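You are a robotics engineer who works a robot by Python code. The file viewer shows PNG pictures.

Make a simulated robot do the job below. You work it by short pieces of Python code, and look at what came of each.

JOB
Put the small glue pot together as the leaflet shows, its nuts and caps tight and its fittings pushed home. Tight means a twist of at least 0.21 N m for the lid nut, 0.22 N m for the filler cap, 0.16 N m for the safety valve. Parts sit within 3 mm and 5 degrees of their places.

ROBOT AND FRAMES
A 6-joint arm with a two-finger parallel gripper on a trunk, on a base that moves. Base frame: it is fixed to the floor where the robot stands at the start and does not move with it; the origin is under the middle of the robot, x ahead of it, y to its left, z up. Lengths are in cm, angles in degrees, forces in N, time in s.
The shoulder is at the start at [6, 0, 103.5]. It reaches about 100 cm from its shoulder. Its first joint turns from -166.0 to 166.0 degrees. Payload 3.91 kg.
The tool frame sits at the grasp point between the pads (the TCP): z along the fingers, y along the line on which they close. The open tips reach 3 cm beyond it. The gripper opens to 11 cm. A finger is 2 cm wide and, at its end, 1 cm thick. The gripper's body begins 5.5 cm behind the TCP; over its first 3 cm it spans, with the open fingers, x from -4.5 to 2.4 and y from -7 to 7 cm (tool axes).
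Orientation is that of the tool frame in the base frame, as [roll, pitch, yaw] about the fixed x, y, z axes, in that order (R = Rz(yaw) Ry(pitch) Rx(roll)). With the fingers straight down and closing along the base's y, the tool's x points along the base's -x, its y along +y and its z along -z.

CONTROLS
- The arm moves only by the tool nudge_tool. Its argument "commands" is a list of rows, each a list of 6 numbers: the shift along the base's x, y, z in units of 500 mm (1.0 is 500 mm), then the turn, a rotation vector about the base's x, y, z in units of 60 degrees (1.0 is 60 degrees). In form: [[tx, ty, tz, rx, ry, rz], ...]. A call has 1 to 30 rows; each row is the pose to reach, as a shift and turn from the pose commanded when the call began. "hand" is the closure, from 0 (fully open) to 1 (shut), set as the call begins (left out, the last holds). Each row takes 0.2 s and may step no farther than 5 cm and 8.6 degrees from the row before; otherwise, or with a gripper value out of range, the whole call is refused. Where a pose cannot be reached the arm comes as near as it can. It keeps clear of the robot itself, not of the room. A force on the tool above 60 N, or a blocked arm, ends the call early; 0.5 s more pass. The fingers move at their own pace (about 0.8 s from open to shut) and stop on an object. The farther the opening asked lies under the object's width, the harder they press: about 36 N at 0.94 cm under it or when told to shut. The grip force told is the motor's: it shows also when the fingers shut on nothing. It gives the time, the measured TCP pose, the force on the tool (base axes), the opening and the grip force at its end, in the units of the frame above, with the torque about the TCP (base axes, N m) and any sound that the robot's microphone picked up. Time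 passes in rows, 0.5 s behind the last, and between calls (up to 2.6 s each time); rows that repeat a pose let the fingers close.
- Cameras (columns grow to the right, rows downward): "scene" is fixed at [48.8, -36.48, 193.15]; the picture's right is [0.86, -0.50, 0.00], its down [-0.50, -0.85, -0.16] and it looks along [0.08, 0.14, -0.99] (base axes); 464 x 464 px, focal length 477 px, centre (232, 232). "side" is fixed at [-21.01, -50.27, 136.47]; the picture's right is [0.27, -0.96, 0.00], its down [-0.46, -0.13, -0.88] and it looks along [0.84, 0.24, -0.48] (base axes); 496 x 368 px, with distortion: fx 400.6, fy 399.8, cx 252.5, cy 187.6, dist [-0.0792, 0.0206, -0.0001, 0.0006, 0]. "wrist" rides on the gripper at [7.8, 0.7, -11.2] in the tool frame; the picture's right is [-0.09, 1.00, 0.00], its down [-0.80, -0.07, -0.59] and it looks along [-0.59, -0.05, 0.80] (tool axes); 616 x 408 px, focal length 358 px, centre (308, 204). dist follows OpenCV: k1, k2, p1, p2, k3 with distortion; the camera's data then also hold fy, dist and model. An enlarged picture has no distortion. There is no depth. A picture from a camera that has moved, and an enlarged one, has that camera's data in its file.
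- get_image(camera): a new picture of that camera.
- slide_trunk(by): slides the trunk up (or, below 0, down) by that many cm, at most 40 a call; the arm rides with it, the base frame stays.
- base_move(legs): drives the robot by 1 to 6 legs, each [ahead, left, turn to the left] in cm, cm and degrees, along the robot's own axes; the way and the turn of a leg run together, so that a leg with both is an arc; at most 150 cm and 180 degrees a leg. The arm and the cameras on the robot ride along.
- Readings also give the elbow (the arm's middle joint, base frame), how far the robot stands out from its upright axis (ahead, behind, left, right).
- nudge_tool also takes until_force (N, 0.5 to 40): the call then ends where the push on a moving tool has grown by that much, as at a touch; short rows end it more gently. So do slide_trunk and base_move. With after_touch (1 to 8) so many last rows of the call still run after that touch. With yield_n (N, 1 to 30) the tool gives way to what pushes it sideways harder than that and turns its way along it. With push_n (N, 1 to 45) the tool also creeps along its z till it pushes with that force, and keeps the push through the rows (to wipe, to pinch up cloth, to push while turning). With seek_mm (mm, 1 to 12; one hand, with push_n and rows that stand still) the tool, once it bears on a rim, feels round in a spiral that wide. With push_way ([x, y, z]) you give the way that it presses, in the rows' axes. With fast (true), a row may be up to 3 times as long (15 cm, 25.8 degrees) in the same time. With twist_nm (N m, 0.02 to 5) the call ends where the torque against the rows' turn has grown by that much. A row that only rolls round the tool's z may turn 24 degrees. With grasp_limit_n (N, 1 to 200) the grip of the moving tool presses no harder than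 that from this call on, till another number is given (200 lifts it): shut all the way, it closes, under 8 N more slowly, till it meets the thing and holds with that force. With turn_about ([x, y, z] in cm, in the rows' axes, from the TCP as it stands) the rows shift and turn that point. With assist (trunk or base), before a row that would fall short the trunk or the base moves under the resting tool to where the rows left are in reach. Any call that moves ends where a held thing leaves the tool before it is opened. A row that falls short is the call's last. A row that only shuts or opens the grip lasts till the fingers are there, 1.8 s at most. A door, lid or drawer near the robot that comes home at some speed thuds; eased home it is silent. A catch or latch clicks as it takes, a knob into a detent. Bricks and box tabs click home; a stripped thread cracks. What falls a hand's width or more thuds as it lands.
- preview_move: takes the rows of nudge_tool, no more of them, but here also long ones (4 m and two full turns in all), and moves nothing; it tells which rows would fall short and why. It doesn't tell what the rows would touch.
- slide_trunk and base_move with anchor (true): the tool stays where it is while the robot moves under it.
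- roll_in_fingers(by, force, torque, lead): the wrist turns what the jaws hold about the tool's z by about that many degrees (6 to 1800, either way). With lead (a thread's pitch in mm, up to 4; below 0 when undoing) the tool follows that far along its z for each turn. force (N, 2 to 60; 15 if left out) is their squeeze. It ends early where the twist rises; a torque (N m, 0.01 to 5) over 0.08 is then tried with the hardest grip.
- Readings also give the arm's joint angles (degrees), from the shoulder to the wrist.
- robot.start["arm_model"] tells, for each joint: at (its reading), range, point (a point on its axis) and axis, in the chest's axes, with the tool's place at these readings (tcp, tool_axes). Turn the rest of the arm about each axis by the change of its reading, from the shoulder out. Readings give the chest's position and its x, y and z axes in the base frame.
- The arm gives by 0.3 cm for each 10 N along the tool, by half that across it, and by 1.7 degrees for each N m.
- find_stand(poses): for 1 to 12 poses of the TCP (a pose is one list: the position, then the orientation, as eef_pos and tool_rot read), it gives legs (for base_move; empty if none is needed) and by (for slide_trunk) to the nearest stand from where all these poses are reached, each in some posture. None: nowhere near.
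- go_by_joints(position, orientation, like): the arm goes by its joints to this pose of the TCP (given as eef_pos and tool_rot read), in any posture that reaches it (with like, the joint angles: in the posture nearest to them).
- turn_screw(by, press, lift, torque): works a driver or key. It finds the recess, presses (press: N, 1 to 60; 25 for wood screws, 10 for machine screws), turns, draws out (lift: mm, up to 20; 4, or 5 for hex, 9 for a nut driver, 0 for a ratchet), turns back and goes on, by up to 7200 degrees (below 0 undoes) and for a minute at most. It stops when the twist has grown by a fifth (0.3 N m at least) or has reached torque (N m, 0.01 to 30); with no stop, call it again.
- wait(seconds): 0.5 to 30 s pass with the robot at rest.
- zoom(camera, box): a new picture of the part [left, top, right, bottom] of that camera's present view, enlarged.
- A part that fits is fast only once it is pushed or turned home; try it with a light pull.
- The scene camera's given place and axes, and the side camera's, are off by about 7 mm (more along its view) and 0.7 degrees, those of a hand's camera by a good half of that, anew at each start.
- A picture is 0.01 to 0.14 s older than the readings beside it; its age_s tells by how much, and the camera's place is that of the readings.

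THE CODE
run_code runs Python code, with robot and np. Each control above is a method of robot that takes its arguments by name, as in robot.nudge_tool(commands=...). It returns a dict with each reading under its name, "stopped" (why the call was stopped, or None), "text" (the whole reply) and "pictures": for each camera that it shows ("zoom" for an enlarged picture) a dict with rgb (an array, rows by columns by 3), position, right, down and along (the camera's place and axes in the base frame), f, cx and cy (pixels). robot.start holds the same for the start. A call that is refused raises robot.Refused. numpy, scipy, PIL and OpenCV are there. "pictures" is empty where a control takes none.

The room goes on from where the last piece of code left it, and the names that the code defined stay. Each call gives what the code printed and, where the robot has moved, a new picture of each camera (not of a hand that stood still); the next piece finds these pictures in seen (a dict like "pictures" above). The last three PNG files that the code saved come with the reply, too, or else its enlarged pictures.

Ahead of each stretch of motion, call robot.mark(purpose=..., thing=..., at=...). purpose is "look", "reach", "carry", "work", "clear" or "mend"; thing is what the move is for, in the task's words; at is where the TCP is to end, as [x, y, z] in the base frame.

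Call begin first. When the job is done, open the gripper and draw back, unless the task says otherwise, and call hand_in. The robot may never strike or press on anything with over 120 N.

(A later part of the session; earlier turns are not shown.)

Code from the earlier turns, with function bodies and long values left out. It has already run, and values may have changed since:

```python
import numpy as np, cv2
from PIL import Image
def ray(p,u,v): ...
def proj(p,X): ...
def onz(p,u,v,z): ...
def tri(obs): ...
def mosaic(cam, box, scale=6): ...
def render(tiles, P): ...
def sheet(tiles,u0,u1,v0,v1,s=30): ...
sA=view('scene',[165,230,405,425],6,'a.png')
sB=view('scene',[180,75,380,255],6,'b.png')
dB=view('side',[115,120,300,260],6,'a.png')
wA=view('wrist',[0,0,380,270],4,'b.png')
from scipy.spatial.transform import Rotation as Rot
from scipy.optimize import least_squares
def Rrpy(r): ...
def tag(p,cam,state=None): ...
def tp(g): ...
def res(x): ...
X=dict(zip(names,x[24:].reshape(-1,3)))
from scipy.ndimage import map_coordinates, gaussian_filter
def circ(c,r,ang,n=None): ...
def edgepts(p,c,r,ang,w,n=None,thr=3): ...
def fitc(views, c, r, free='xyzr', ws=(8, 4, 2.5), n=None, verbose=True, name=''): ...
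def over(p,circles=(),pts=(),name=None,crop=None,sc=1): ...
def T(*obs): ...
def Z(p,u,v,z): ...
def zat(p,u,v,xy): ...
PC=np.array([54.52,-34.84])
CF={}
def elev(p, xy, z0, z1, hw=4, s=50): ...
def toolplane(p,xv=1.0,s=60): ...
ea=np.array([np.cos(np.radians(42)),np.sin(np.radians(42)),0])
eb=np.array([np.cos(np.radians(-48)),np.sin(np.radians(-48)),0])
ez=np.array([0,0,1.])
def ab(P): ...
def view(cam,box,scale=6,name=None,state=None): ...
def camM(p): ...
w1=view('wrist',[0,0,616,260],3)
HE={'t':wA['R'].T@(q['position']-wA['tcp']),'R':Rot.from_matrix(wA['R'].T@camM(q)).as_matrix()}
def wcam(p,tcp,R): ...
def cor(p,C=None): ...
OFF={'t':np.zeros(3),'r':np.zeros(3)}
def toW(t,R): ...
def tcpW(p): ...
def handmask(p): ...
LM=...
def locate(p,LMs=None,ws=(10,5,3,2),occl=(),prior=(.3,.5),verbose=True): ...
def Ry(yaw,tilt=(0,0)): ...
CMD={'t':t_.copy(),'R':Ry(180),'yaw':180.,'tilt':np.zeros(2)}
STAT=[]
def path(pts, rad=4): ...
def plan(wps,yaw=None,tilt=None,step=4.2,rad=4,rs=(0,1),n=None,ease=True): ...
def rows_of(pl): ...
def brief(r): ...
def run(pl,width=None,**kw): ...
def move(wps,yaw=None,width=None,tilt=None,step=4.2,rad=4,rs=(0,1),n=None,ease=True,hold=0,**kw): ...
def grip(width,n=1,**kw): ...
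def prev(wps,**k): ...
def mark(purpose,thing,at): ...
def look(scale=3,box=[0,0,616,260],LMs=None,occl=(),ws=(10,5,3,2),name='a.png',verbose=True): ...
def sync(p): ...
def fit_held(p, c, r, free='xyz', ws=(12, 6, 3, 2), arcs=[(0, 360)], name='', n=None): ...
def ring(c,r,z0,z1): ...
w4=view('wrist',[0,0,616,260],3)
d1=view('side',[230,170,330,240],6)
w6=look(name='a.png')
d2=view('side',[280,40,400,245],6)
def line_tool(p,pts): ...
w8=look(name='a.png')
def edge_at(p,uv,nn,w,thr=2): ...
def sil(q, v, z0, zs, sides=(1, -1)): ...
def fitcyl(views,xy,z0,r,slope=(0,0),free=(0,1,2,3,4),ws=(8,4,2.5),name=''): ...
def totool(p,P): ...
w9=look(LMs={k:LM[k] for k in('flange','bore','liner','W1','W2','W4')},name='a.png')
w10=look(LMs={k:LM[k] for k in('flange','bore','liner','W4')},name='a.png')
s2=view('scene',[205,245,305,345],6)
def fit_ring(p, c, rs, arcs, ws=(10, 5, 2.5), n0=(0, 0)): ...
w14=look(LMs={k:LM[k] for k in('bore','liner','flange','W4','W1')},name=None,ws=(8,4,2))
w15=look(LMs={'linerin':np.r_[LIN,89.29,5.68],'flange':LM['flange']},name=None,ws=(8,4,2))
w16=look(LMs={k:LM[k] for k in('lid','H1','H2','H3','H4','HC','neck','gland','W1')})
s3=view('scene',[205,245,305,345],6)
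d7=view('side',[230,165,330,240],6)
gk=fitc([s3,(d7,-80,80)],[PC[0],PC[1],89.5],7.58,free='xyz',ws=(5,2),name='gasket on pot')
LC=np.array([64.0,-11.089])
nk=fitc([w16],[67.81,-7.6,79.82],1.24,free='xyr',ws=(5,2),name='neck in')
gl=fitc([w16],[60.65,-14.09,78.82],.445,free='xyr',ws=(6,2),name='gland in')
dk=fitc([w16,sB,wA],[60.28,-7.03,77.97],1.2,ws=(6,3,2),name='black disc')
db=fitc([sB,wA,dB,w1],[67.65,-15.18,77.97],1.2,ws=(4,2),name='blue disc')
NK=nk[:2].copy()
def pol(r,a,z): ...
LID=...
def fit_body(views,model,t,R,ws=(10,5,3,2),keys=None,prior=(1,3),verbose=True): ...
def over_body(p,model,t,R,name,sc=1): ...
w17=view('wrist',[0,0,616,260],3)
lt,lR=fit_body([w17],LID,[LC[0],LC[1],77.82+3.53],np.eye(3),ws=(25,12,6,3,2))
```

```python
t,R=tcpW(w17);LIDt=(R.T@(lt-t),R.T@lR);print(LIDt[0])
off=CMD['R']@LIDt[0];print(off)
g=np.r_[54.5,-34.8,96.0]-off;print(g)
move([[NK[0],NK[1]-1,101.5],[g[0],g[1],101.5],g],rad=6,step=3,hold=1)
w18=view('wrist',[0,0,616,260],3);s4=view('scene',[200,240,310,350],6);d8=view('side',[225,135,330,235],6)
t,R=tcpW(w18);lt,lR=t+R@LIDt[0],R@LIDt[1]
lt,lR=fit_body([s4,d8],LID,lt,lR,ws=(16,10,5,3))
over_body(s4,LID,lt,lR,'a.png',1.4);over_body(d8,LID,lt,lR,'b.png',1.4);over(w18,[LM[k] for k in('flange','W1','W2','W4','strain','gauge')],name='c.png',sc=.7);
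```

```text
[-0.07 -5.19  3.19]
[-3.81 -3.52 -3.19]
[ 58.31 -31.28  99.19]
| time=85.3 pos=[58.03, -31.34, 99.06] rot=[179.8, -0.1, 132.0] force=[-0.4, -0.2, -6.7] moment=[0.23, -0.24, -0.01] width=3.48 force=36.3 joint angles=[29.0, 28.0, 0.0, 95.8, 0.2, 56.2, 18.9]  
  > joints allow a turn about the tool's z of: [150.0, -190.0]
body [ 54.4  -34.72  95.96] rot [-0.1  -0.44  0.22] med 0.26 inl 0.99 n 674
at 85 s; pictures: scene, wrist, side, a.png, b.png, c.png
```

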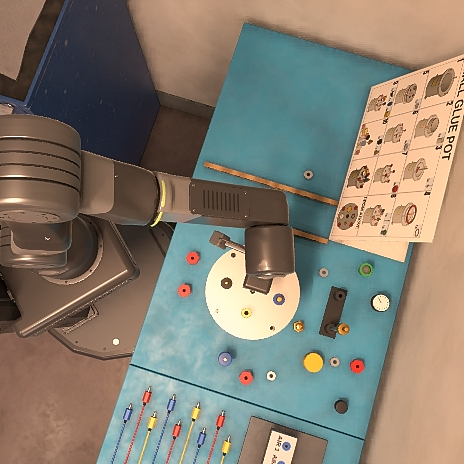

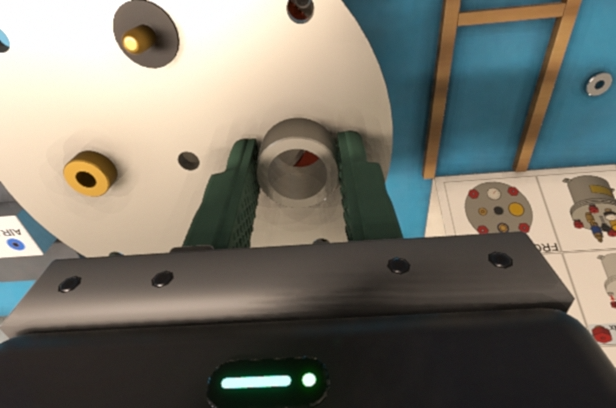

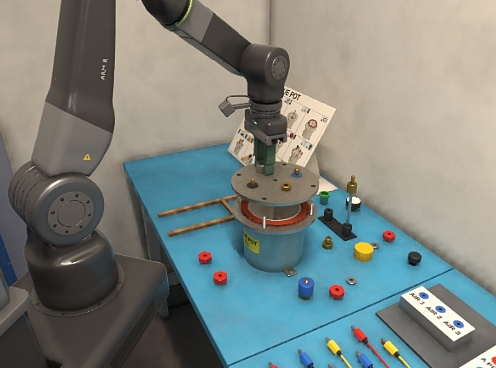

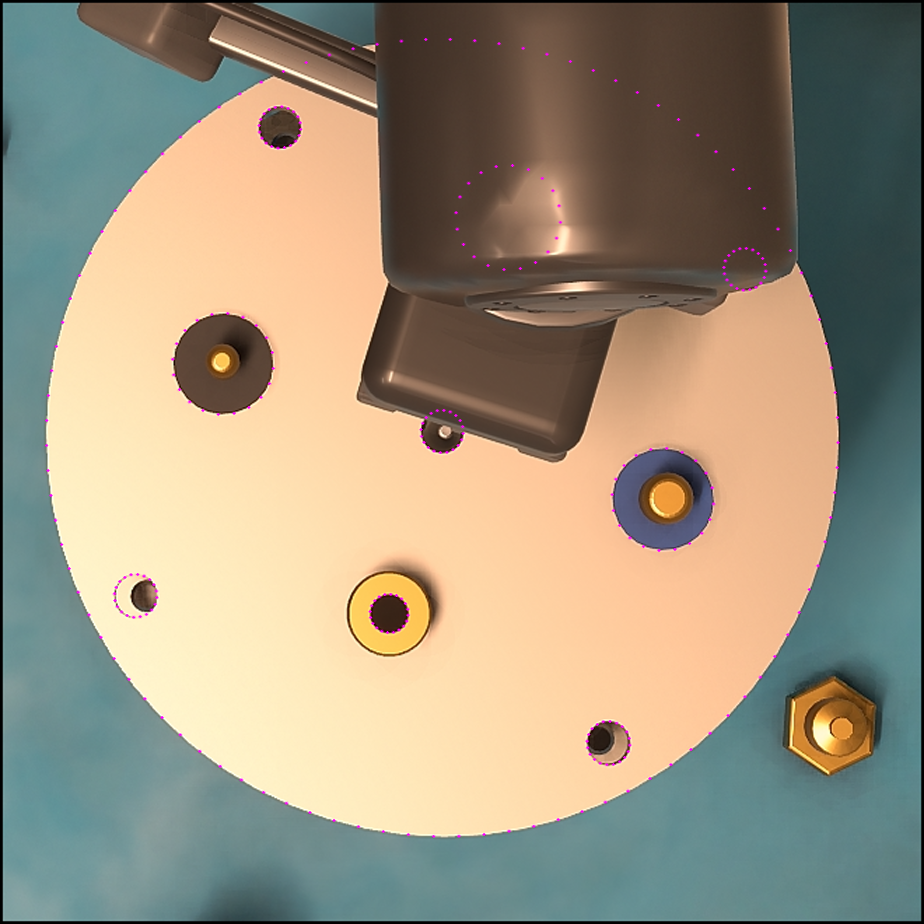

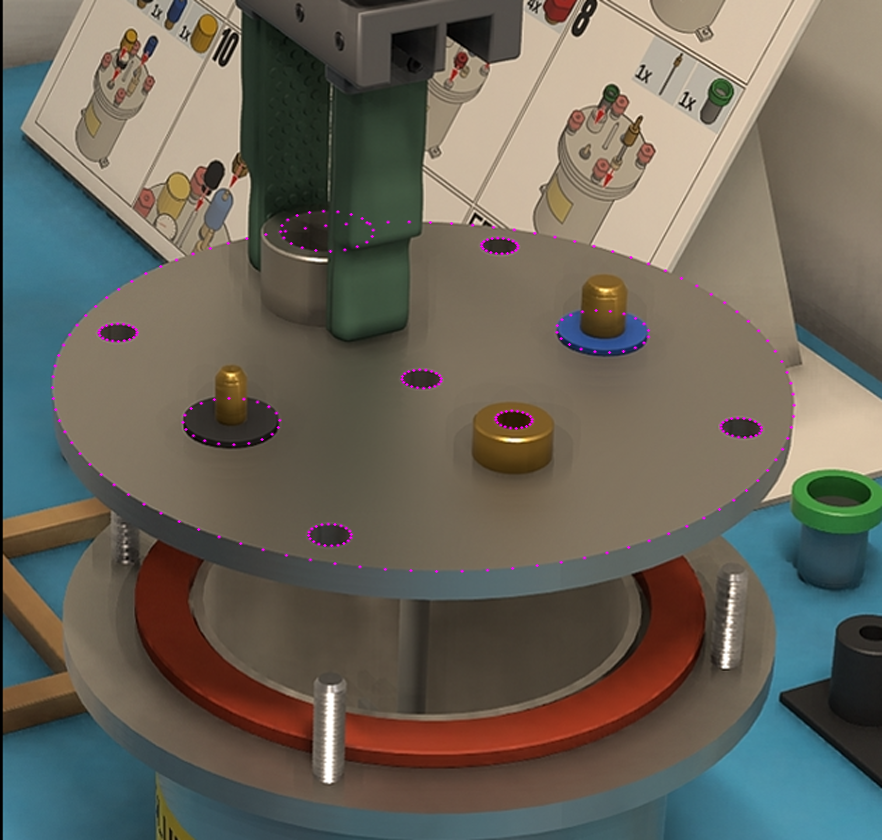

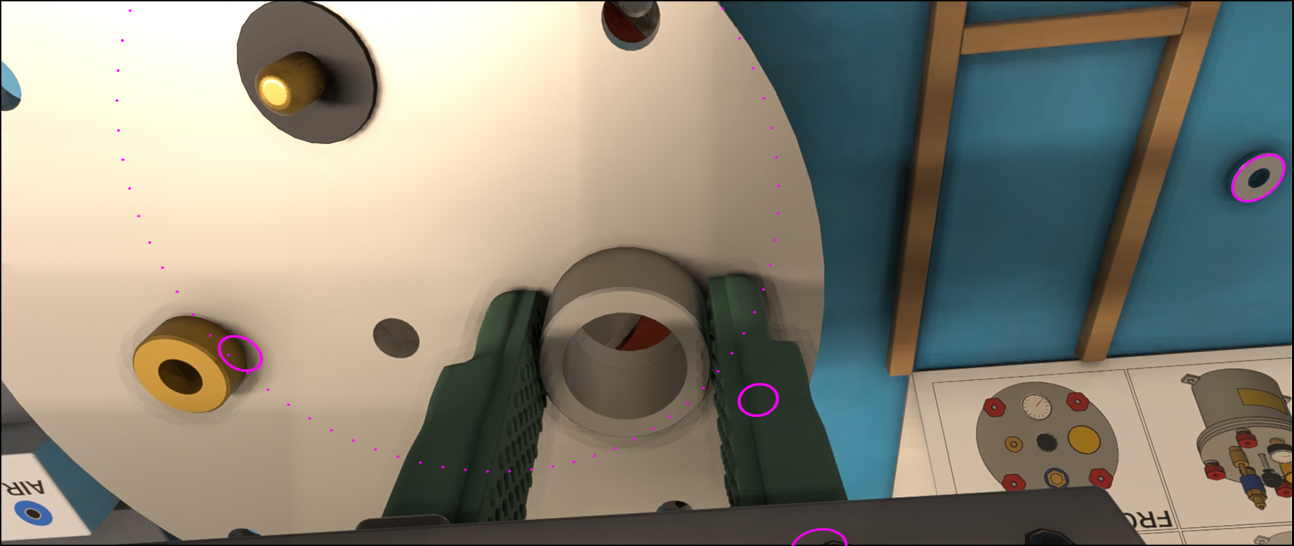

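```python
g=CMD['t']+[.15,-.13,0]
move([g+[0,0,-.35],g+[0,0,-3.1]],yaw=131.8,tilt=(.1,.4),n=8,rad=.15,rs=(0,.15),ease=False,until_force=4)
s4=view('scene',[200,240,310,350],6);d8=view('side',[225,135,330,235],6)
lt,lR=fit_body([s4,d8],LID,[54.52,-34.84,92.9],np.eye(3),ws=(16,10,5,3))
over_body(s4,LID,lt,lR,'a.png',1.4);over_body(d8,LID,lt,lR,'b.png',1.4)
```

```text
| time=87.4 pos=[58.3, -31.43, 95.88] rot=[-179.6, -0.3, 131.9] force=[0.0, 0.1, -6.4] moment=[0.18, -0.19, 0.04] width=3.48 force=35.6 joint angles=[28.8, 31.4, 0.0, 97.0, -0.4, 51.9, 19.4]  
  > joints allow a turn about the tool's z of: [150.0, -190.0]
body [ 54.57 -34.88  92.89] rot [-0.28  0.14  0.23] med 0.25 inl 0.99 n 666
at 87 s; pictures: scene, wrist, side, a.png, b.png
```

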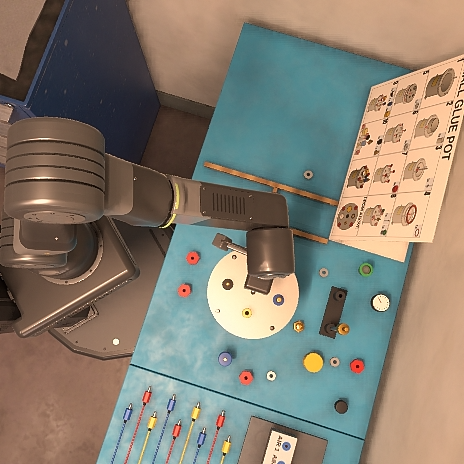

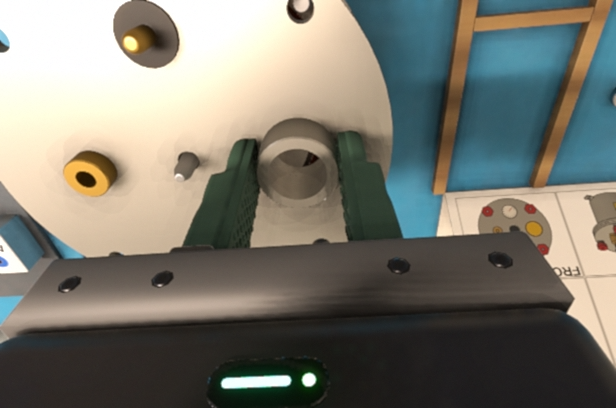

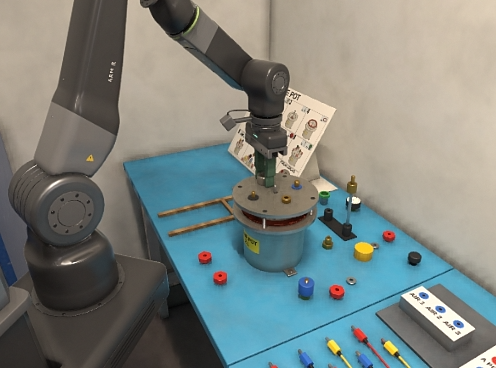

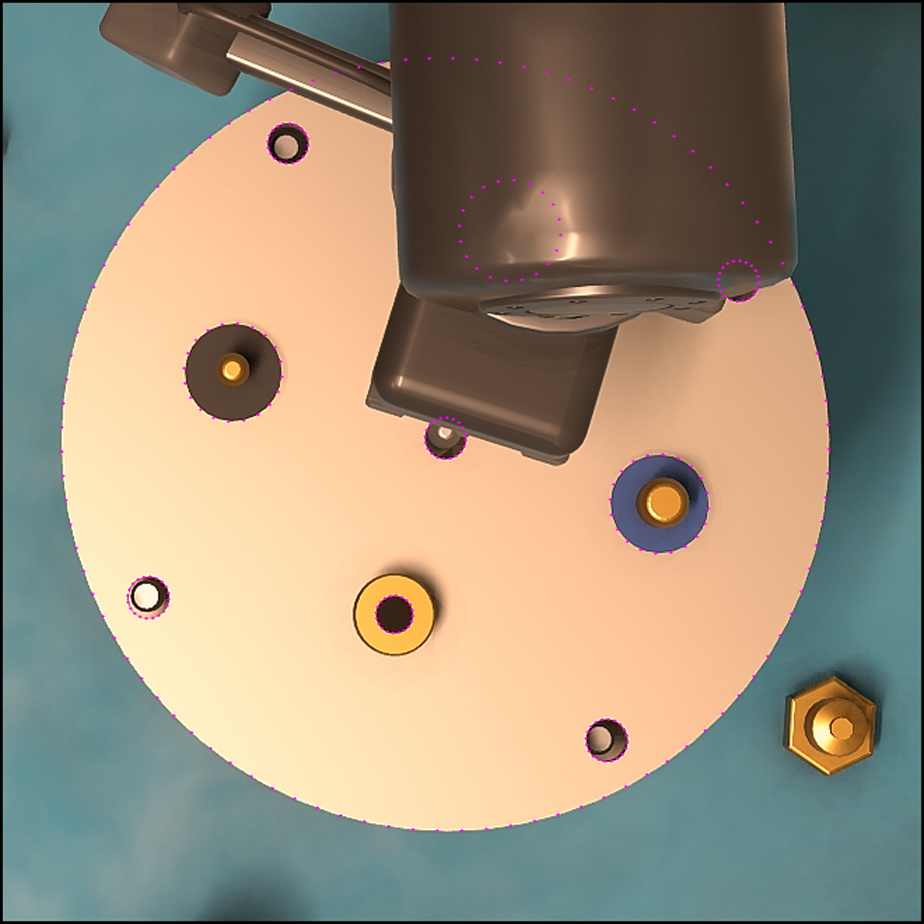

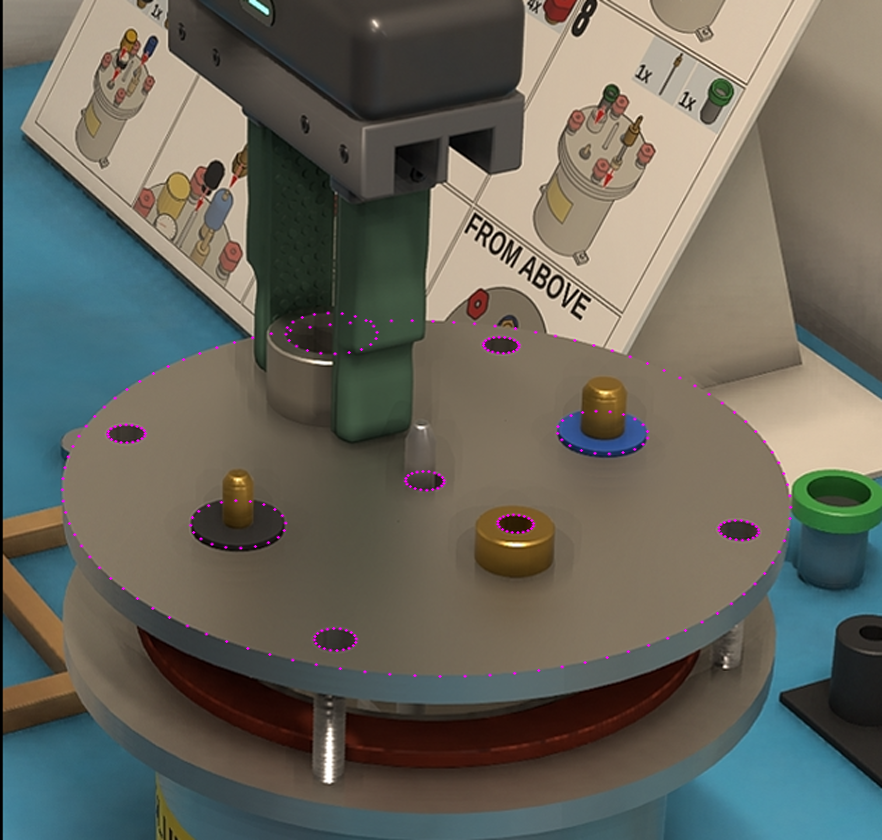

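```python
g=CMD['t']+[-.02,.02,0]
move([g+[0,0,-.2],g+[0,0,-3.0]],yaw=131.7,n=12,rad=.1,ease=False,until_force=8)
s4=view('scene',[200,240,310,350],6);d8=view('side',[225,150,330,240],6)
lt,lR=fit_body([s4,d8],LID,[54.52,-34.84,90.3],np.eye(3),ws=(16,10,5,3))
over_body(d8,LID,lt,lR,'b.png',1.4)
```

```text
| time=90.6 pos=[58.25, -31.49, 93.35] rot=[-179.7, -0.3, 132.0] force=[-0.9, 0.0, -3.5] moment=[0.25, -0.26, 0.0] width=3.48 force=36.1 joint angles=[28.8, 34.1, 0.0, 98.3, -0.3, 47.9, 19.4] STOP: stopped in row 12: the force on the tool changed by as much as was asked; the commanded pose now lies on the row's line, as far along as the tool got
  > joints allow a turn about the tool's z of: [150.0, -190.0]
  > stopped in row 12: the force on the tool changed by as much as was asked; the commanded pose now lies on the row's line, as far along as the tool got
body [ 54.51 -34.8   90.32] rot [-0.24  0.1   0.21] med 0.25 inl 0.97 n 650
at 91 s; pictures: scene, wrist, side, b.png
```

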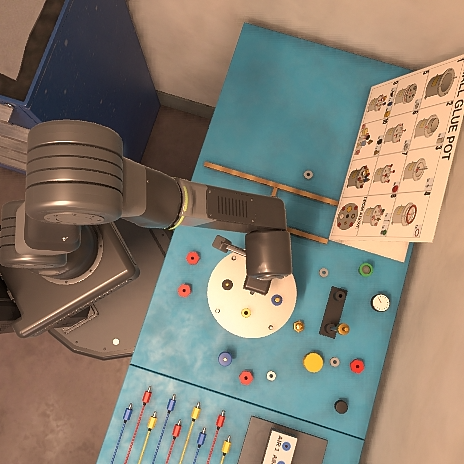

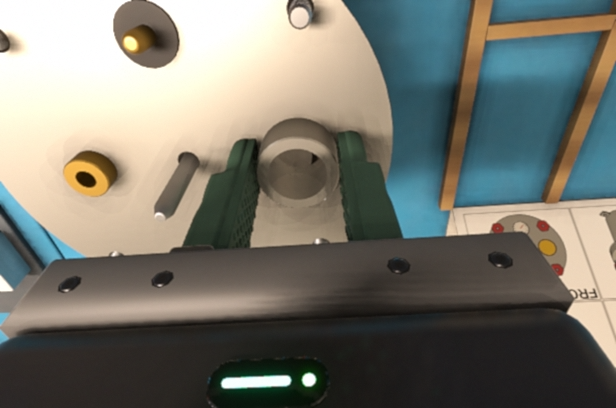

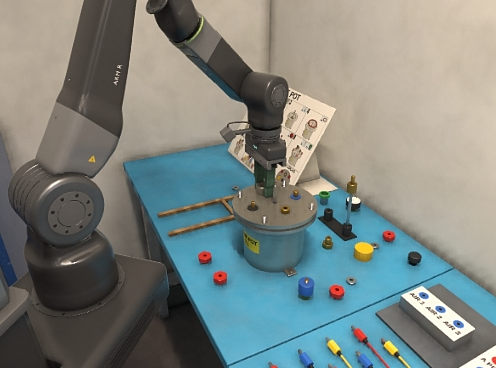

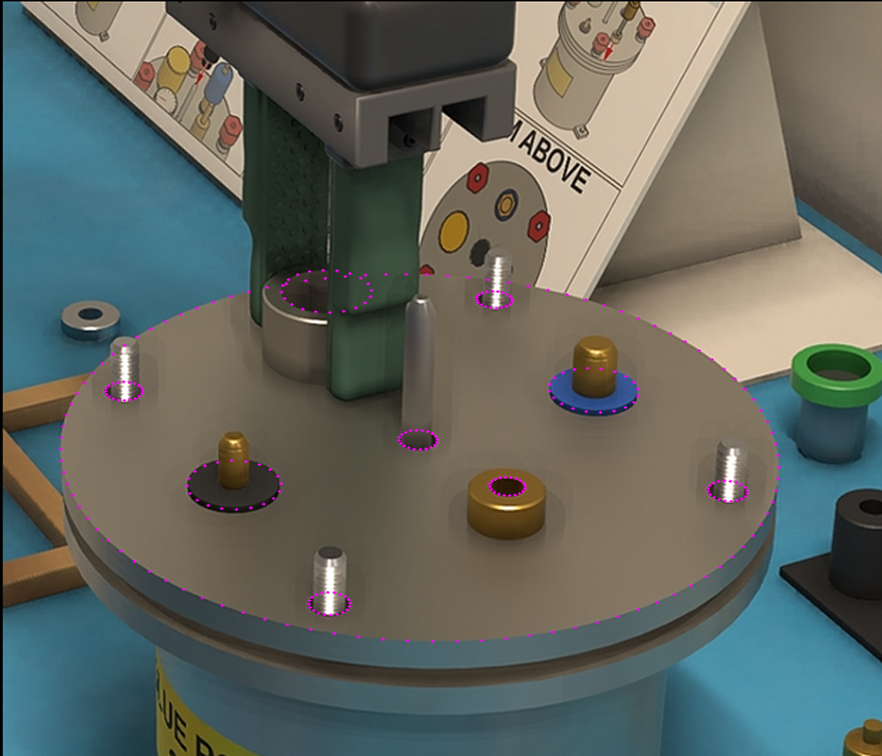

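```python
def boxpts(a,b,s=.7):
    g=[np.linspace(a[i],b[i],max(2,int(np.ceil((b[i]-a[i])/s))+1)) for i in range(3)];P=np.stack(np.meshgrid(*g),-1).reshape(-1,3)
    return P[((np.abs(P-a)<1e-9)|(np.abs(P-b)<1e-9)).any(1)]
def cylpts(A,B,r,s=1.0):
    A,B=np.array(A,float),np.array(B,float);L=np.linalg.norm(B-A);an=np.linspace(0,2*np.pi,20,endpoint=False)
    return np.vstack([circ(A+(B-A)*u,r,an,(B-A)+1e-9) for u in np.linspace(0,1,int(L/s)+2)]+[circ(A,r/2,an,B-A+1e-9),circ(B,r/2,an,B-A+1e-9)])
SH=np.array([23.55,-4.85,103.5])
def handpts(t,R,w):
    H={}
    H['finger']=np.vstack([boxpts([-1,min(s*w/2,s*(w/2+1)),0],[1,max(s*w/2,s*(w/2+1)),3],.35) for s in(1,-1)]+[boxpts([-1,min(s*w/2,s*(w/2+1.45)),-4.2],[1,max(s*w/2,s*(w/2+1.45)),.2],.35) for s in(1,-1)]+[boxpts([-1.2,min(s*w/2,s*(w/2+1.7)),-5.5],[1.2,max(s*w/2,s*(w/2+1.7)),-4.2],.5) for s in(1,-1)])
    H['body']=np.vstack([boxpts([-2.4,-6.3,-11.3],[2.4,6.3,-5.5]),boxpts([-4.5,-3,-11.3],[-2.4,3,-6.5]),cylpts([0,0,-11.3],[0,0,-18],4.1)])
    u=np.random.RandomState(0).randn(150,3);u/=np.linalg.norm(u,axis=1)[:,None]
    H['cam']=np.vstack([np.array([8.7,.8,-12.5])+2.7*u,cylpts([4,.4,-14],[8,.8,-14],1.5)])
    H={k:v@R.T+t for k,v in H.items()}
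    Wc=t+R@[0,0,-20.5];d=Wc-SH;rho=np.linalg.norm(d[:2]);az=np.arctan2(d[1],d[0])+np.arcsin(6.5/rho);rr=np.sqrt(rho**2-6.5**2)
    e1=np.array([np.cos(az),np.sin(az),0]);lat=np.array([-np.sin(az),np.cos(az),0]);D=np.hypot(rr,d[2])
    al=np.arctan2(d[2],rr)+np.arccos(np.clip((43.3**2+D*D-36.4**2)/(2*43.3*D),-1,1));El=SH+43.3*(np.cos(al)*e1+np.sin(al)*ez)
    fa=(Wc+6.5*lat)-El;fa/=np.linalg.norm(fa);ax=np.cross(fa,R[:,2]);ax/=np.linalg.norm(ax);ax*=np.sign(ax@lat)
    H['wrist']=cylpts(Wc-3.8*ax,Wc+3.8*ax,4.2)
    H['fore']=np.vstack([cylpts(Wc+3.8*ax-fa*u_,Wc+10*ax-fa*u_,4.2,1.5) for u_ in np.arange(0,24,2.)])
    return H,D
def dcyl(P,c,r,z0,z1):
    a=np.linalg.norm(P[:,:2]-np.asarray(c)[:2],axis=1)-r;b=np.maximum(z0-P[:,2],P[:,2]-z1)
    return np.minimum(np.maximum(a,b),0)+np.hypot(np.maximum(a,0),np.maximum(b,0))
def dleaf(P):
    a=36.1-P@ea;b=(77+(P[:,2]-76)*.565-P@eb)*.871;c=P[:,2]-102.6;M=np.c_[a,b,c]
    return np.minimum(M.max(1),0)+np.linalg.norm(np.maximum(M,0),axis=1)
def onlid(r,a): return PC+np.array(pol(r,a,0)[:2])
ST={k:onlid(8.29,a) for k,a in zip('ABCD',(87.13,-2.85,-92.83,177.12))}
OB={'pot':(PC,6.8,76,88),'flange':(PC,9.5,88,90.3),'shaft':(PC,.4,90,94.6),'neck':(onlid(5.18,42.14),1.75,90,92.3),'gland':(onlid(4.49,222.14),1,90,91.3),'nipK':(onlid(5.49,132.14),.4,90,91.9),'nipB':(onlid(5.49,-47.86),.6,90,91.9),
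'dip':(X['dip'],.45,76,93.1),'diphead':(X['dip'],1.2,89,91.1),'sock1':([72.67,-45.97],1.2,76,79.3),'sock2':([66.73,-51.3],1.2,76,79.3),'reg':(X['reg'],1.6,76,81),'valve':(X['valve'],1.4,76,79.2),'gauge':(X['gauge'],2.1,76,79.3),'cap':(X['cap'],2.3,76,78.5),'knob':(X['knob'],1.55,76,78.5),'strain':(X['strain'],1.6,76,79.4)}
for k in('N1','N2','N3','N4'):OB[k]=(X[k],1.65,76,77.9)
for k in('W1','W2','W3','W4'):OB[k]=(X[k],1.05,76,76.6)
for k in 'ABCD':OB['s'+k]=(ST[k],.4,90,91.7)
def clear(t,R,w,skip=(),top=3):
    H,D=handpts(np.array(t,float),R,w);o=[]
    for hn,P in H.items():
        o.append((dleaf(P).min(),hn,'leaflet'));o.append((98.5-(P@eb).max(),hn,'wall'))
        for k,v in OB.items():
            if k not in skip:o.append((dcyl(P,*v).min(),hn,k))
    o.sort();return [(round(float(a),1),b,c) for a,b,c in o[:top]],round(float(D),1)
for k in('W1','W2','W3','W4'):
    for yaw in(102,132,162,192,222):print(k,yaw,clear(np.r_[X[k][:2],79.1],Ry(yaw),3.4,skip=(k,)))
```

```text
W1 102 ([(6.3, 'finger', 'leaflet'), (7.8, 'body', 'leaflet'), (14.1, 'wrist', 'leaflet')], 60.0)
W1 132 ([(7.3, 'finger', 'leaflet'), (9.0, 'body', 'leaflet'), (14.1, 'wrist', 'leaflet')], 60.0)
W1 162 ([(6.3, 'finger', 'leaflet'), (7.8, 'body', 'leaflet'), (14.1, 'wrist', 'leaflet')], 60.0)
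W1 192 ([(5.7, 'finger', 'leaflet'), (6.6, 'body', 'leaflet'), (13.8, 'cam', 'flange')], 60.0)
W1 222 ([(5.8, 'finger', 'leaflet'), (6.9, 'body', 'leaflet'), (12.7, 'cam', 'flange')], 60.0)
W2 102 ([(2.7, 'body', 'flange'), (2.8, 'body', 'leaflet'), (4.2, 'finger', 'sock1')], 60.0)
W2 132 ([(1.4, 'cam', 'flange'), (2.4, 'body', 'leaflet'), (2.5, 'cam', 'sB')], 60.0)
W2 162 ([(-0.7, 'cam', 'flange'), (-0.0, 'cam', 'sB'), (2.0, 'finger', 'sock1')], 60.0)
W2 192 ([(-0.3, 'cam', 'flange'), (2.1, 'finger', 'sock1'), (2.3, 'cam', 'sB')], 60.0)
W2 222 ([(2.6, 'finger', 'sock1'), (2.7, 'cam', 'diphead'), (2.9, 'body', 'flange')], 60.0)
W3 102 ([(0.6, 'finger', 'cap'), (0.6, 'cam', 'diphead'), (1.4, 'cam', 'dip')], 66.9)
W3 132 ([(0.4, 'body', 'diphead'), (1.1, 'body', 'dip'), (1.8, 'finger', 'cap')], 66.9)
W3 162 ([(0.7, 'body', 'diphead'), (1.5, 'body', 'dip'), (1.9, 'finger', 'cap')], 66.9)
W3 192 ([(0.8, 'finger', 'cap'), (0.8, 'finger', 'N4'), (1.3, 'body', 'diphead')], 66.9)
W3 222 ([(0.2, 'finger', 'cap'), (0.7, 'finger', 'N4'), (1.9, 'body', 'diphead')], 66.9)
W4 102 ([(0.1, 'cam', 'flange'), (1.7, 'finger', 'N3'), (3.2, 'cam', 'sC')], 54.9)
W4 132 ([(3.0, 'finger', 'N3'), (3.5, 'body', 'flange'), (3.8, 'cam', 'flange')], 54.9)
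W4 162 ([(3.3, 'finger', 'N3'), (3.7, 'body', 'flange'), (4.8, 'body', 'sC')], 54.9)
W4 192 ([(2.1, 'finger', 'N3'), (3.4, 'body', 'flange'), (4.9, 'body', 'reg')], 54.9)
W4 222 ([(1.4, 'finger', 'N3'), (4.6, 'body', 'flange'), (4.9, 'finger', 'cap')], 54.9)
at 91 s; pictures: none, as the robot has not moved
```

```python
def Rp(yaw,pitch): return Ry(yaw)@Rot.from_euler('y',pitch,degrees=True).as_matrix()
for yaw in (110,118,126,170,178,186,200,230,240,250,260):print('W3',yaw,clear(np.r_[X['W3'][:2],79.1],Ry(yaw),3.0,skip=('W3',)))
for yaw in (110,118,125):print('W2',yaw,clear(np.r_[X['W2'][:2],79.1],Ry(yaw),3.2,skip=('W2',)))
CMD['t']=np.array(lt)-lR@np.zeros(3)-CMD['R']@LIDt[0];CMD.pop('lost',None);print(CMD['t'])
mark('clear','lid',[CMD['t'][0],CMD['t'][1],97])
grip(4.6)
WP={k:CF[k][:2].copy() for k in('W1','W2','W3','W4')}
mark('reach','washer',np.r_[WP['W1'],79.1])
move([CMD['t']+[0,0,5.5],np.r_[WP['W1'],94],np.r_[WP['W1'],81.5]],yaw=132,tilt=(0,0),rad=4,width=3.4)
for k in('lid','H1','H2','H3','H4','HC','neck','gland','gasket','bore','liner'):LM.pop(k,None)
s5=view('scene',[200,240,310,350],6);d9=view('side',[225,150,330,240],6)
lt,lR=fit_body([s5,d9],LID,[54.52,-34.84,90.3],np.eye(3),ws=(10,5,3))
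w19=view('wrist',[200,40,400,200],4)
v,q=fit_held(w19,totool(w19,np.r_[WP['W1'],76.63]),1.045,ws=(16,8,4,2),name='washer in tool');t,R=tcpW(w19);print('pred',totool(w19,np.r_[WP['W1'],76.63]))
over(q,[v],name='a.png');over_body(s5,LID,lt,lR,'b.png',1)
```

```text
W3 110 ([(1.0, 'finger', 'cap'), (1.8, 'finger', 'N4'), (1.8, 'cam', 'diphead')], 66.9)
W3 118 ([(1.3, 'finger', 'cap'), (1.5, 'body', 'diphead'), (2.1, 'finger', 'N4')], 66.9)
W3 126 ([(0.8, 'body', 'diphead'), (1.5, 'body', 'dip'), (1.6, 'finger', 'cap')], 66.9)
W3 170 ([(0.5, 'body', 'diphead'), (1.3, 'body', 'dip'), (1.7, 'finger', 'cap')], 66.9)
W3 178 ([(0.3, 'body', 'diphead'), (1.1, 'body', 'dip'), (1.4, 'finger', 'cap')], 66.9)
W3 186 ([(0.7, 'body', 'diphead'), (1.0, 'finger', 'cap'), (1.1, 'finger', 'N4')], 66.9)
W3 200 ([(0.5, 'finger', 'cap'), (0.8, 'finger', 'N4'), (2.0, 'body', 'diphead')], 66.9)
W3 230 ([(0.4, 'finger', 'cap'), (0.9, 'finger', 'N4'), (2.2, 'body', 'diphead')], 66.9)
W3 240 ([(0.4, 'finger', 'cap'), (0.8, 'finger', 'N4'), (2.5, 'body', 'diphead')], 66.9)
W3 250 ([(0.4, 'finger', 'cap'), (0.7, 'finger', 'N4'), (2.6, 'body', 'diphead')], 66.9)
W3 260 ([(0.4, 'finger', 'cap'), (0.8, 'finger', 'N4'), (2.3, 'body', 'diphead')], 66.9)
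W2 110 ([(2.8, 'body', 'leaflet'), (2.9, 'body', 'flange'), (3.9, 'finger', 'sock1')], 60.0)
W2 118 ([(2.7, 'body', 'leaflet'), (3.3, 'cam', 'flange'), (3.3, 'body', 'flange')], 60.0)
W2 125 ([(2.3, 'cam', 'flange'), (2.5, 'body', 'leaflet'), (3.2, 'finger', 'sock1')], 60.0)
[ 58.36 -31.31  93.49]
| time=91.5 pos=[58.24, -31.52, 93.39] rot=[-179.7, -0.3, 131.5] force=[0.3, -0.5, 0.6] moment=[-0.03, -0.01, 0.04] width=4.57 force=0.0 joint angles=[28.8, 34.2, 0.0, 98.2, -0.3, 48.0, 19.8]  
  > mean force: [-0.12, -0.14, -1.0]
  > joints allow a turn about the tool's z of: [150.0, -190.0]
| time=94.6 pos=[82.6, -16.8, 81.54] rot=[-179.9, -0.2, 132.0] force=[1.3, -0.6, 1.0] moment=[-0.02, 0.01, 0.03] width=3.36 force=0.1 joint angles=[5.3, 60.8, 0.0, 68.6, 0.2, 50.6, 42.5]  
  > joints allow a turn about the tool's z of: [130.0, -210.0]
body [ 54.61 -34.74  90.3 ] rot [-0.09 -0.08 -0.04] med 0.25 inl 0.97 n 708
washer in tool [0.393, 0.094, 4.286, 1.045] med 0.22 inl 0.97 n 105
pred [ 0.02 -0.09  5.03]
at 95 s; pictures: scene, wrist, side, a.png, b.png
```

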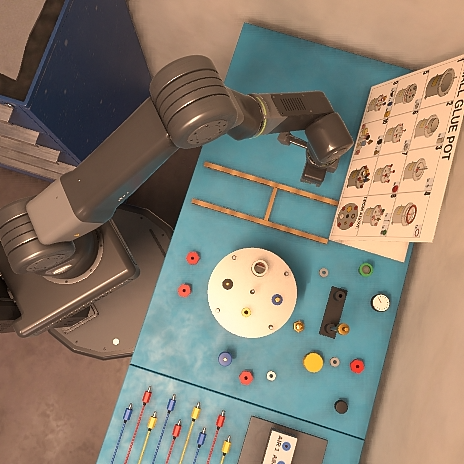

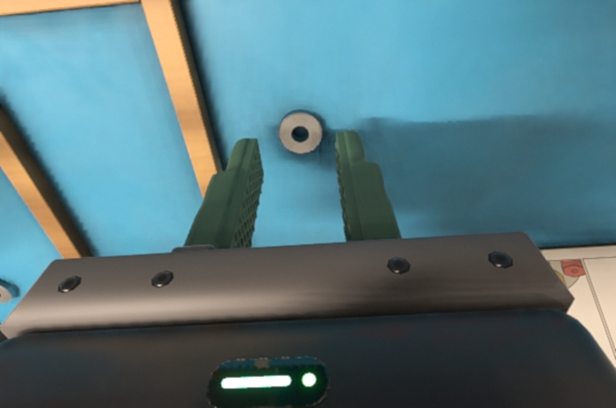

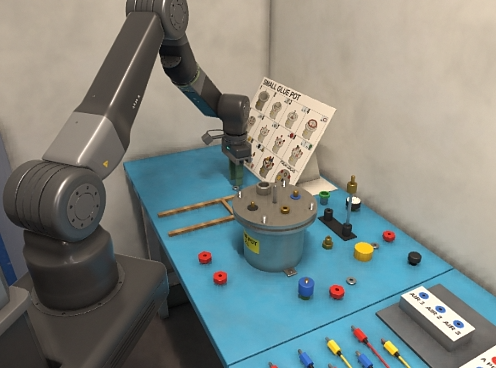

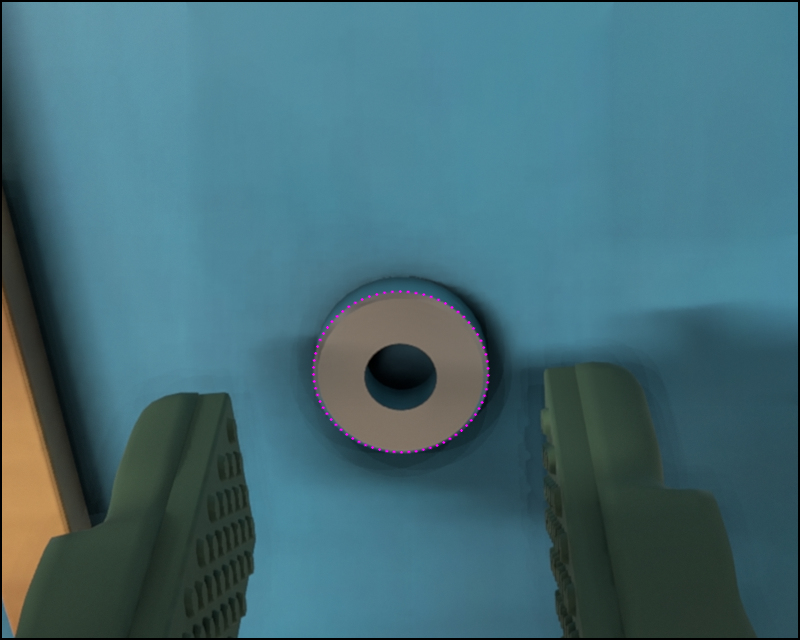

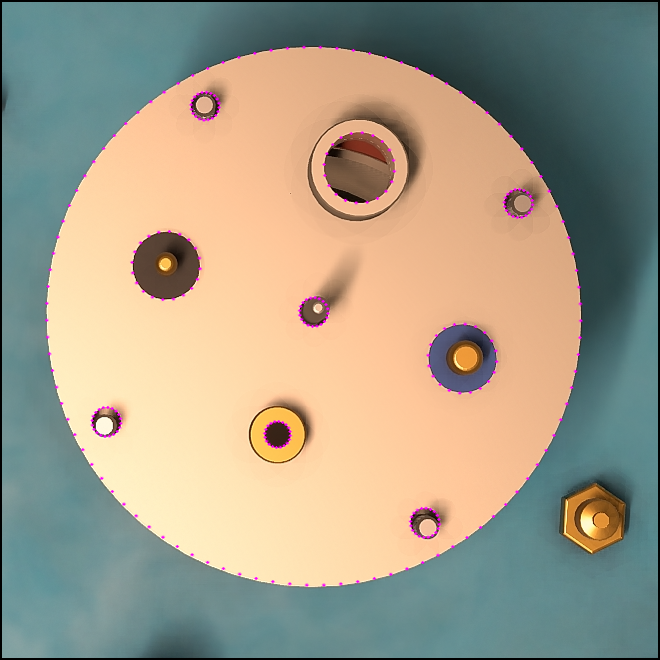

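```python
LIDP=(lt.copy(),lR.copy())
def lidLM(): return {k:np.r_[LIDP[0]+LIDP[1]@np.array(v[:3]),v[3]] for k,v in LID.items()}
h,q=fit_held(w19,[0,0.05,4.9],.45,free='xyz',ws=(16,8,4,2),name='hole')
h,q=fit_held(w19,[0,0.05,4.95],.45,free='xyr',ws=(16,8,4,2),name='hole')
for s in STAT: print(s['t']-s['read'],s['t']-s['cmd'],s['t']-(s['campos']-s['camM']@HE['R'].T@(wA['R'].T@(wA['position']-wA['tcp']))),s['j'])
over(q,[h],name='a.png',crop=(250,250,550,500),sc=2);
```

```text
hole [0.065, 0.05, 4.898, 0.45] med 0.02 inl 1.00 n 120
hole [0.04, 0.047, 4.95, 0.451] med 0.01 inl 1.00 n 120
[-0.02  0.12  0.19] [-0.25 -0.06  0.1 ] [0.01 0.04 0.11] [-1.7, 60.6, 0.0, 45.6, 0.0, 73.8, 1.7]
[0.09 0.12 0.09] [ 0.21 -0.06  0.09] [0.1  0.26 0.09] [35.4, 23.8, 0.0, 93.1, -0.2, 62.9, -25.3]
[0.11 0.02 0.15] [ 0.01 -0.08  0.05] [-0.    0.02  0.07] [35.5, 37.6, 0.0, 100.7, -0.1, 41.6, -25.3]
[0.16 0.13 0.06] [ 0.    0.1  -0.02] [-0.15  0.1   0.16] [34.0, 51.4, 0.0, 55.9, -0.3, 72.5, -79.1]
[0.08 0.09 0.27] [ 0.15 -0.02  0.01] [-0.09  0.09 -0.04] [34.1, 56.0, 0.0, 58.0, -0.2, 66.2, -76.6]
[0.22 0.27 0.07] [-0.02  0.1  -0.08] [0.25 0.24 0.07] [35.5, 21.1, 0.0, 90.8, -0.1, 68.0, 12.2]
[0.05 0.23 0.1 ] [ 0.03 -0.05  0.11] [0.17 0.21 0.19] [35.6, 31.2, 0.0, 97.8, -0.2, 51.5, 12.7]
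[0.03 0.28 0.2 ] [-0.07  0.18  0.1 ] [0.14 0.17 0.16] [35.6, 34.9, 0.0, 99.2, -0.1, 46.5, 12.7]
[0.09 0.18 0.08] [-0.1  -0.18  0.04] [0.18 0.1  0.17] [-12.1, 58.3, 0.0, 75.0, 0.3, 46.9, 60.0]
[0.25 0.16 0.14] [ 0.08  0.22 -0.16] [0.27 0.23 0.17] [35.4, 31.2, 0.0, 99.0, 0.1, 49.6, 12.8]
[0.21 0.2  0.06] [ 0.11  0.1  -0.04] [0.17 0.29 0.11] [35.7, 34.6, 0.0, 100.1, 0.1, 45.2, 12.4]
[0.17 0.03 0.18] [ 0.12 -0.04 -0.  ] [0.3  0.15 0.14] [-4.6, 46.1, 0.0, 99.4, 0.3, 34.6, 52.6]
at 95 s; pictures: a.png
```

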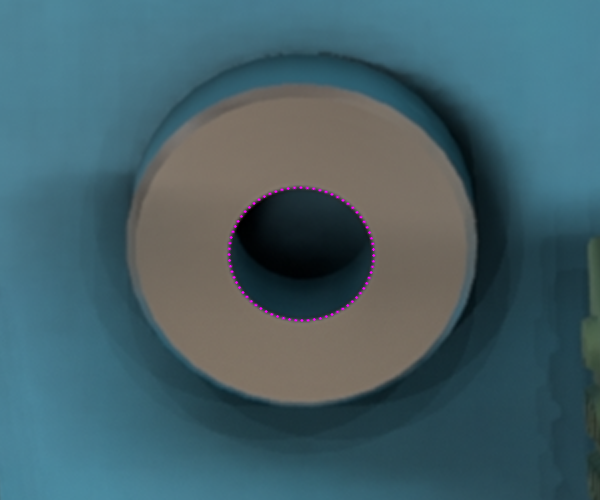

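```python
def edge_at(p,uv,nn,w,thr=2):
    if 'sm' not in p: p['sm']=gaussian_filter(p['rgb'].astype(np.float32),(1,1,0))
    s=np.arange(-w-.5,w+.51,.25);P=uv[:,None]+s[None,:,None]*nn[:,None]
    I=np.stack([map_coordinates(p['sm'][...,k],[P[...,1]-.5,P[...,0]-.5],order=1,mode='nearest') for k in range(3)],-1)
    G=gaussian_filter(np.linalg.norm(I[:,4:]-I[:,:-4],axis=-1),(0,2));j=G.argmax(1);h,ww=p['rgb'].shape[:2]
    ok=(G.max(1)>thr)&(j>0)&(j<G.shape[1]-1)&(uv[:,0]>w+3)&(uv[:,0]<ww-w-3)&(uv[:,1]>w+3)&(uv[:,1]<h-w-3)
    jj=np.clip(j,1,G.shape[1]-2);i=np.arange(len(j));a,b,c=G[i,jj-1],G[i,jj],G[i,jj+1];dj=np.clip(.5*(a-c)/np.minimum(a-2*b+c,-1e-6),-.5,.5)
    return uv+(s[jj+2]+.25*dj)[:,None]*nn,ok
def edgepts(p,c,r,ang,w,n=None,thr=3):
    q=cor(p);uv=proj(q,circ(c,r,ang,n));t=proj(q,circ(c,r,ang+1e-3,n))-uv;t/=np.linalg.norm(t,axis=1)[:,None];nn=np.c_[t[:,1],-t[:,0]]
    e,ok=edge_at(p,uv,nn,w,thr);return e[ok],nn[ok],ang[ok]
def locate_pot(p,extra=(),ws=(12,6,3,2),occl=(),keys=('rim','neckin','glandin','dk','db')):
    L={k:v for k,v in lidLM().items() if k in keys};L.update({k:LM[k] for k in extra})
    t,R=locate(p,L,ws=ws,occl=occl);print('W-cmd',t-CMD['t'],'rot',Rot.from_matrix(R@CMD['R'].T).as_rotvec(degrees=True));return L
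d=CMD['R']@[.05,.05,0]
CMD['t']=np.r_[WP['W1']-d[:2],81.56]
move([np.r_[WP['W1'],79.12]],n=5,until_force=5)
grip(0,grasp_limit_n=20)
LM.pop('W1');OB.pop('W1')
mark('carry','washer',np.r_[ST['A'],93.4])
move([np.r_[WP['W1']+[-1,0],98],np.r_[ST['A'],98],np.r_[ST['A'],95.4]],yaw=150,rad=8)
w20=view('wrist',[0,0,616,260],3);L=locate_pot(w20,('W2','W4'))
over(w20,L.values(),name='a.png',sc=.7)
w20z=view('wrist',[250,100,353,200],6,'b.png');w20z['pose']=w20['pose']
h,q=fit_held(w20z,[0,0,2.5],.45,free='xyz',ws=(25,12,6,3),name='hole')
```

```text
| time=96.2 pos=[82.62, -16.87, 78.99] rot=[-179.9, -0.1, 132.0] force=[0.2, -0.6, 2.4] moment=[-0.04, -0.03, -0.01] width=3.36 force=0.2 joint angles=[5.3, 63.3, 0.0, 68.4, 0.1, 48.3, 42.6]  
  > joints allow a turn about the tool's z of: [130.0, -210.0]
| time=97.6 pos=[82.63, -16.82, 78.99] rot=[-179.9, -0.1, 132.0] force=[0.0, -0.5, 2.3] moment=[-0.03, -0.07, 0.03] width=2.09 force=17.7 joint angles=[5.2, 63.3, 0.0, 68.4, 0.1, 48.3, 42.8]  
  > mean force: [-0.08, -0.76, 2.44]
  > joints allow a turn about the tool's z of: [130.0, -210.0]
| time=101.0 pos=[54.8, -26.45, 95.16] rot=[-179.7, -0.1, 150.1] force=[0.7, -0.1, -0.8] moment=[0.01, 0.02, 0.01] width=2.09 force=16.9 joint angles=[24.6, 26.6, 0.0, 107.2, -0.2, 46.3, 5.6]  
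  > joints allow a turn about the tool's z of: [160.0, -170.0]
rim:0.2(57) glandin:0.1(24) dk:0.8(22)
tcpW [ 54.89 -26.28  95.36] W-read [0.09 0.17 0.2 ] rot [ 0.32 -0.13 -0.02]
W-cmd [-0.04  0.28 -0.04] rot [0.11 0.1  0.08]
hole [0.106, 0.012, 2.354, 0.45] med 0.07 inl 1.00 n 120
at 101 s; pictures: scene, wrist, side, a.png, b.png
```

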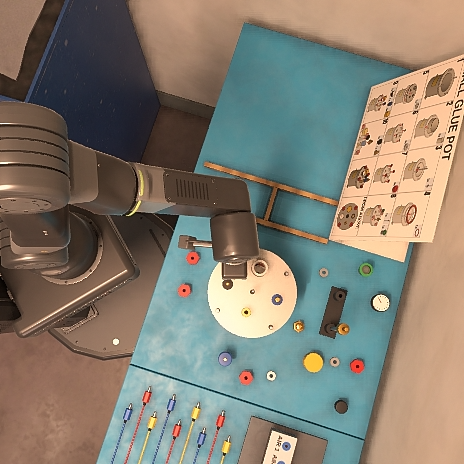

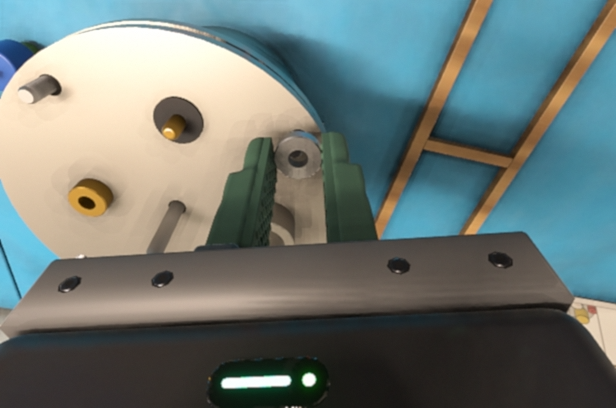

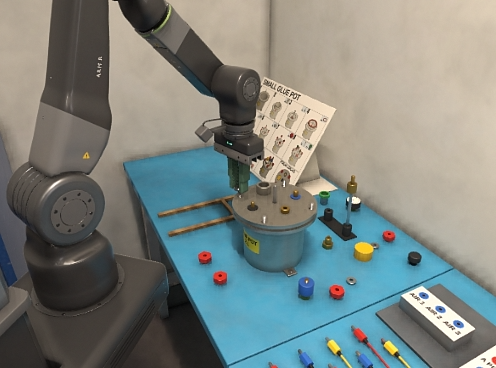

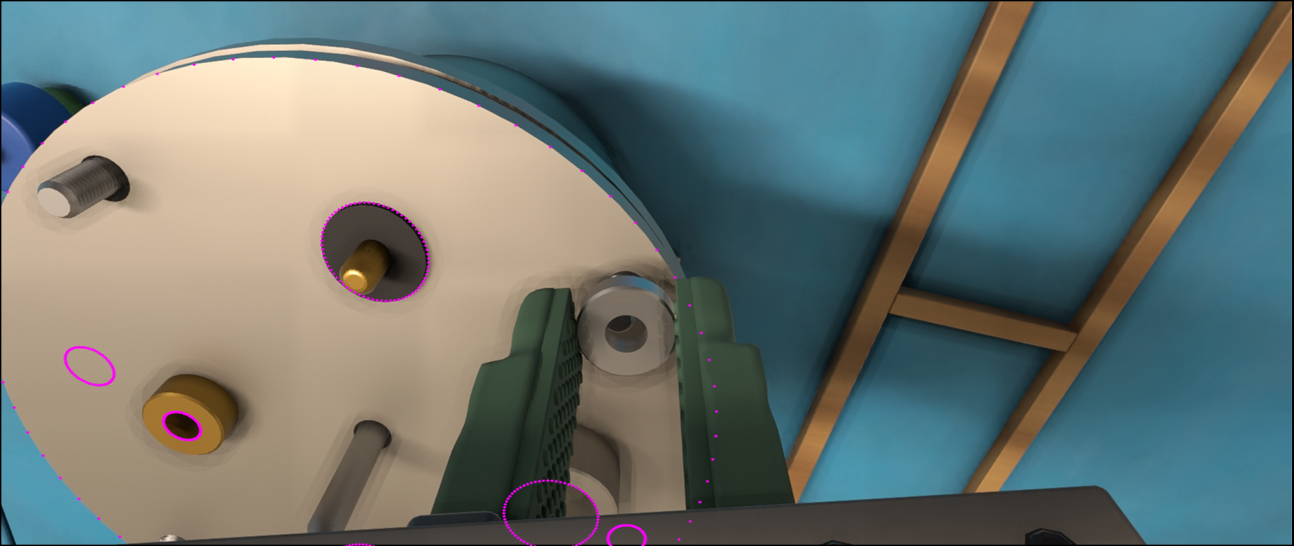

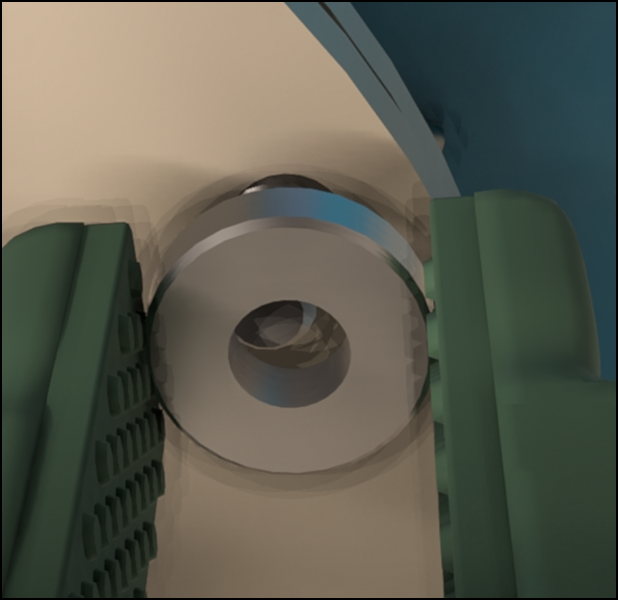

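```python
BOLT=np.array([[2.31,y,-6.3] for y in(-4.56,-2.51,2.51,4.56)])
def bolts(p,t,R,w=9,B=None):
    B=BOLT if B is None else B
    q=cor(p);out=[];g=p['rgb'].astype(float).mean(2)
    if (q['position']-t)@R[:,0]/np.linalg.norm(q['position']-t)<.35: return out
    for i,b in enumerate(B):
        c=b.copy();ok_=True
        a=np.linspace(0,2*np.pi,24,endpoint=False);ring_=np.c_[0*a,np.cos(a),np.sin(a)]*.235
        uv=proj(q,(b+ring_)@R.T+t);u0=uv.mean(0)
        if not(15<u0[0]<g.shape[1]-15 and 15<u0[1]<g.shape[0]-15): continue
        d=np.arange(-w,w+.1,.5);DX,DY=np.meshgrid(d,d);sh=np.c_[DX.ravel(),DY.ravel()]
        def samp(k,sh): P=u0+(uv-u0)[None]*k+sh[:,None];return map_coordinates(g,[P[...,1]-.5,P[...,0]-.5],order=1).mean(1)
        sc=samp(1.3,sh)-samp(.75,sh);s0=sh[sc.argmax()]
        d=np.arange(-.6,.61,.1);DX,DY=np.meshgrid(d,d);sh=s0+np.c_[DX.ravel(),DY.ravel()];sc=samp(1.25,sh)-samp(.8,sh)
        if sc.max()>8: out.append((i,u0+sh[sc.argmax()]))
    return out
for p,w in((d1,w4),(d2,w6)):
    t,R=tcpW(w)
    for i,uv in bolts(p,t,R): print(i,uv-proj(cor(p),t+R@BOLT[i]))
for k,kk in zip('ABCD',('sA','sB','sC','sD')):LM[kk]=np.r_[ST[k],91.68,.295]
L=locate_pot(w20,('sD',),keys=('rim','glandin','HC','H4'),ws=(5,3,2));w20z['pose']=w20['pose']
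d10=view('side',[205,115,325,235],6);t,R=tcpW(w20)
for i,uv in bolts(d10,t,R): print(i,uv-proj(cor(d10),t+R@BOLT[i]))
over(w20z,[LM['sA'],lidLM()['H1']],name='a.png',sc=1.5)
over(d10,[np.r_[t+R@[.07,.01,2.42],1.05],LM['sA']],pts=[t+R@b for b in BOLT],name='b.png',sc=1.5);
```

```text
0 [-1.  -0.8]
1 [-1.1 -0.8]
2 [-1.5 -0.5]
3 [-1.8 -0.5]
rim:0.2(57) HC:0.2(18) glandin:0.1(24) H4:0.2(21)
tcpW [ 54.88 -26.28  95.34] W-read [0.08 0.17 0.18] rot [ 0.28 -0.16  0.  ]
W-cmd [-0.05  0.28 -0.06] rot [0.07 0.07 0.1 ]
0 [0.9 0.7]
1 [0.7 0.6]
2 [0.9 0.9]
3 [0.8 1. ]
at 101 s; pictures: a.png, b.png
```

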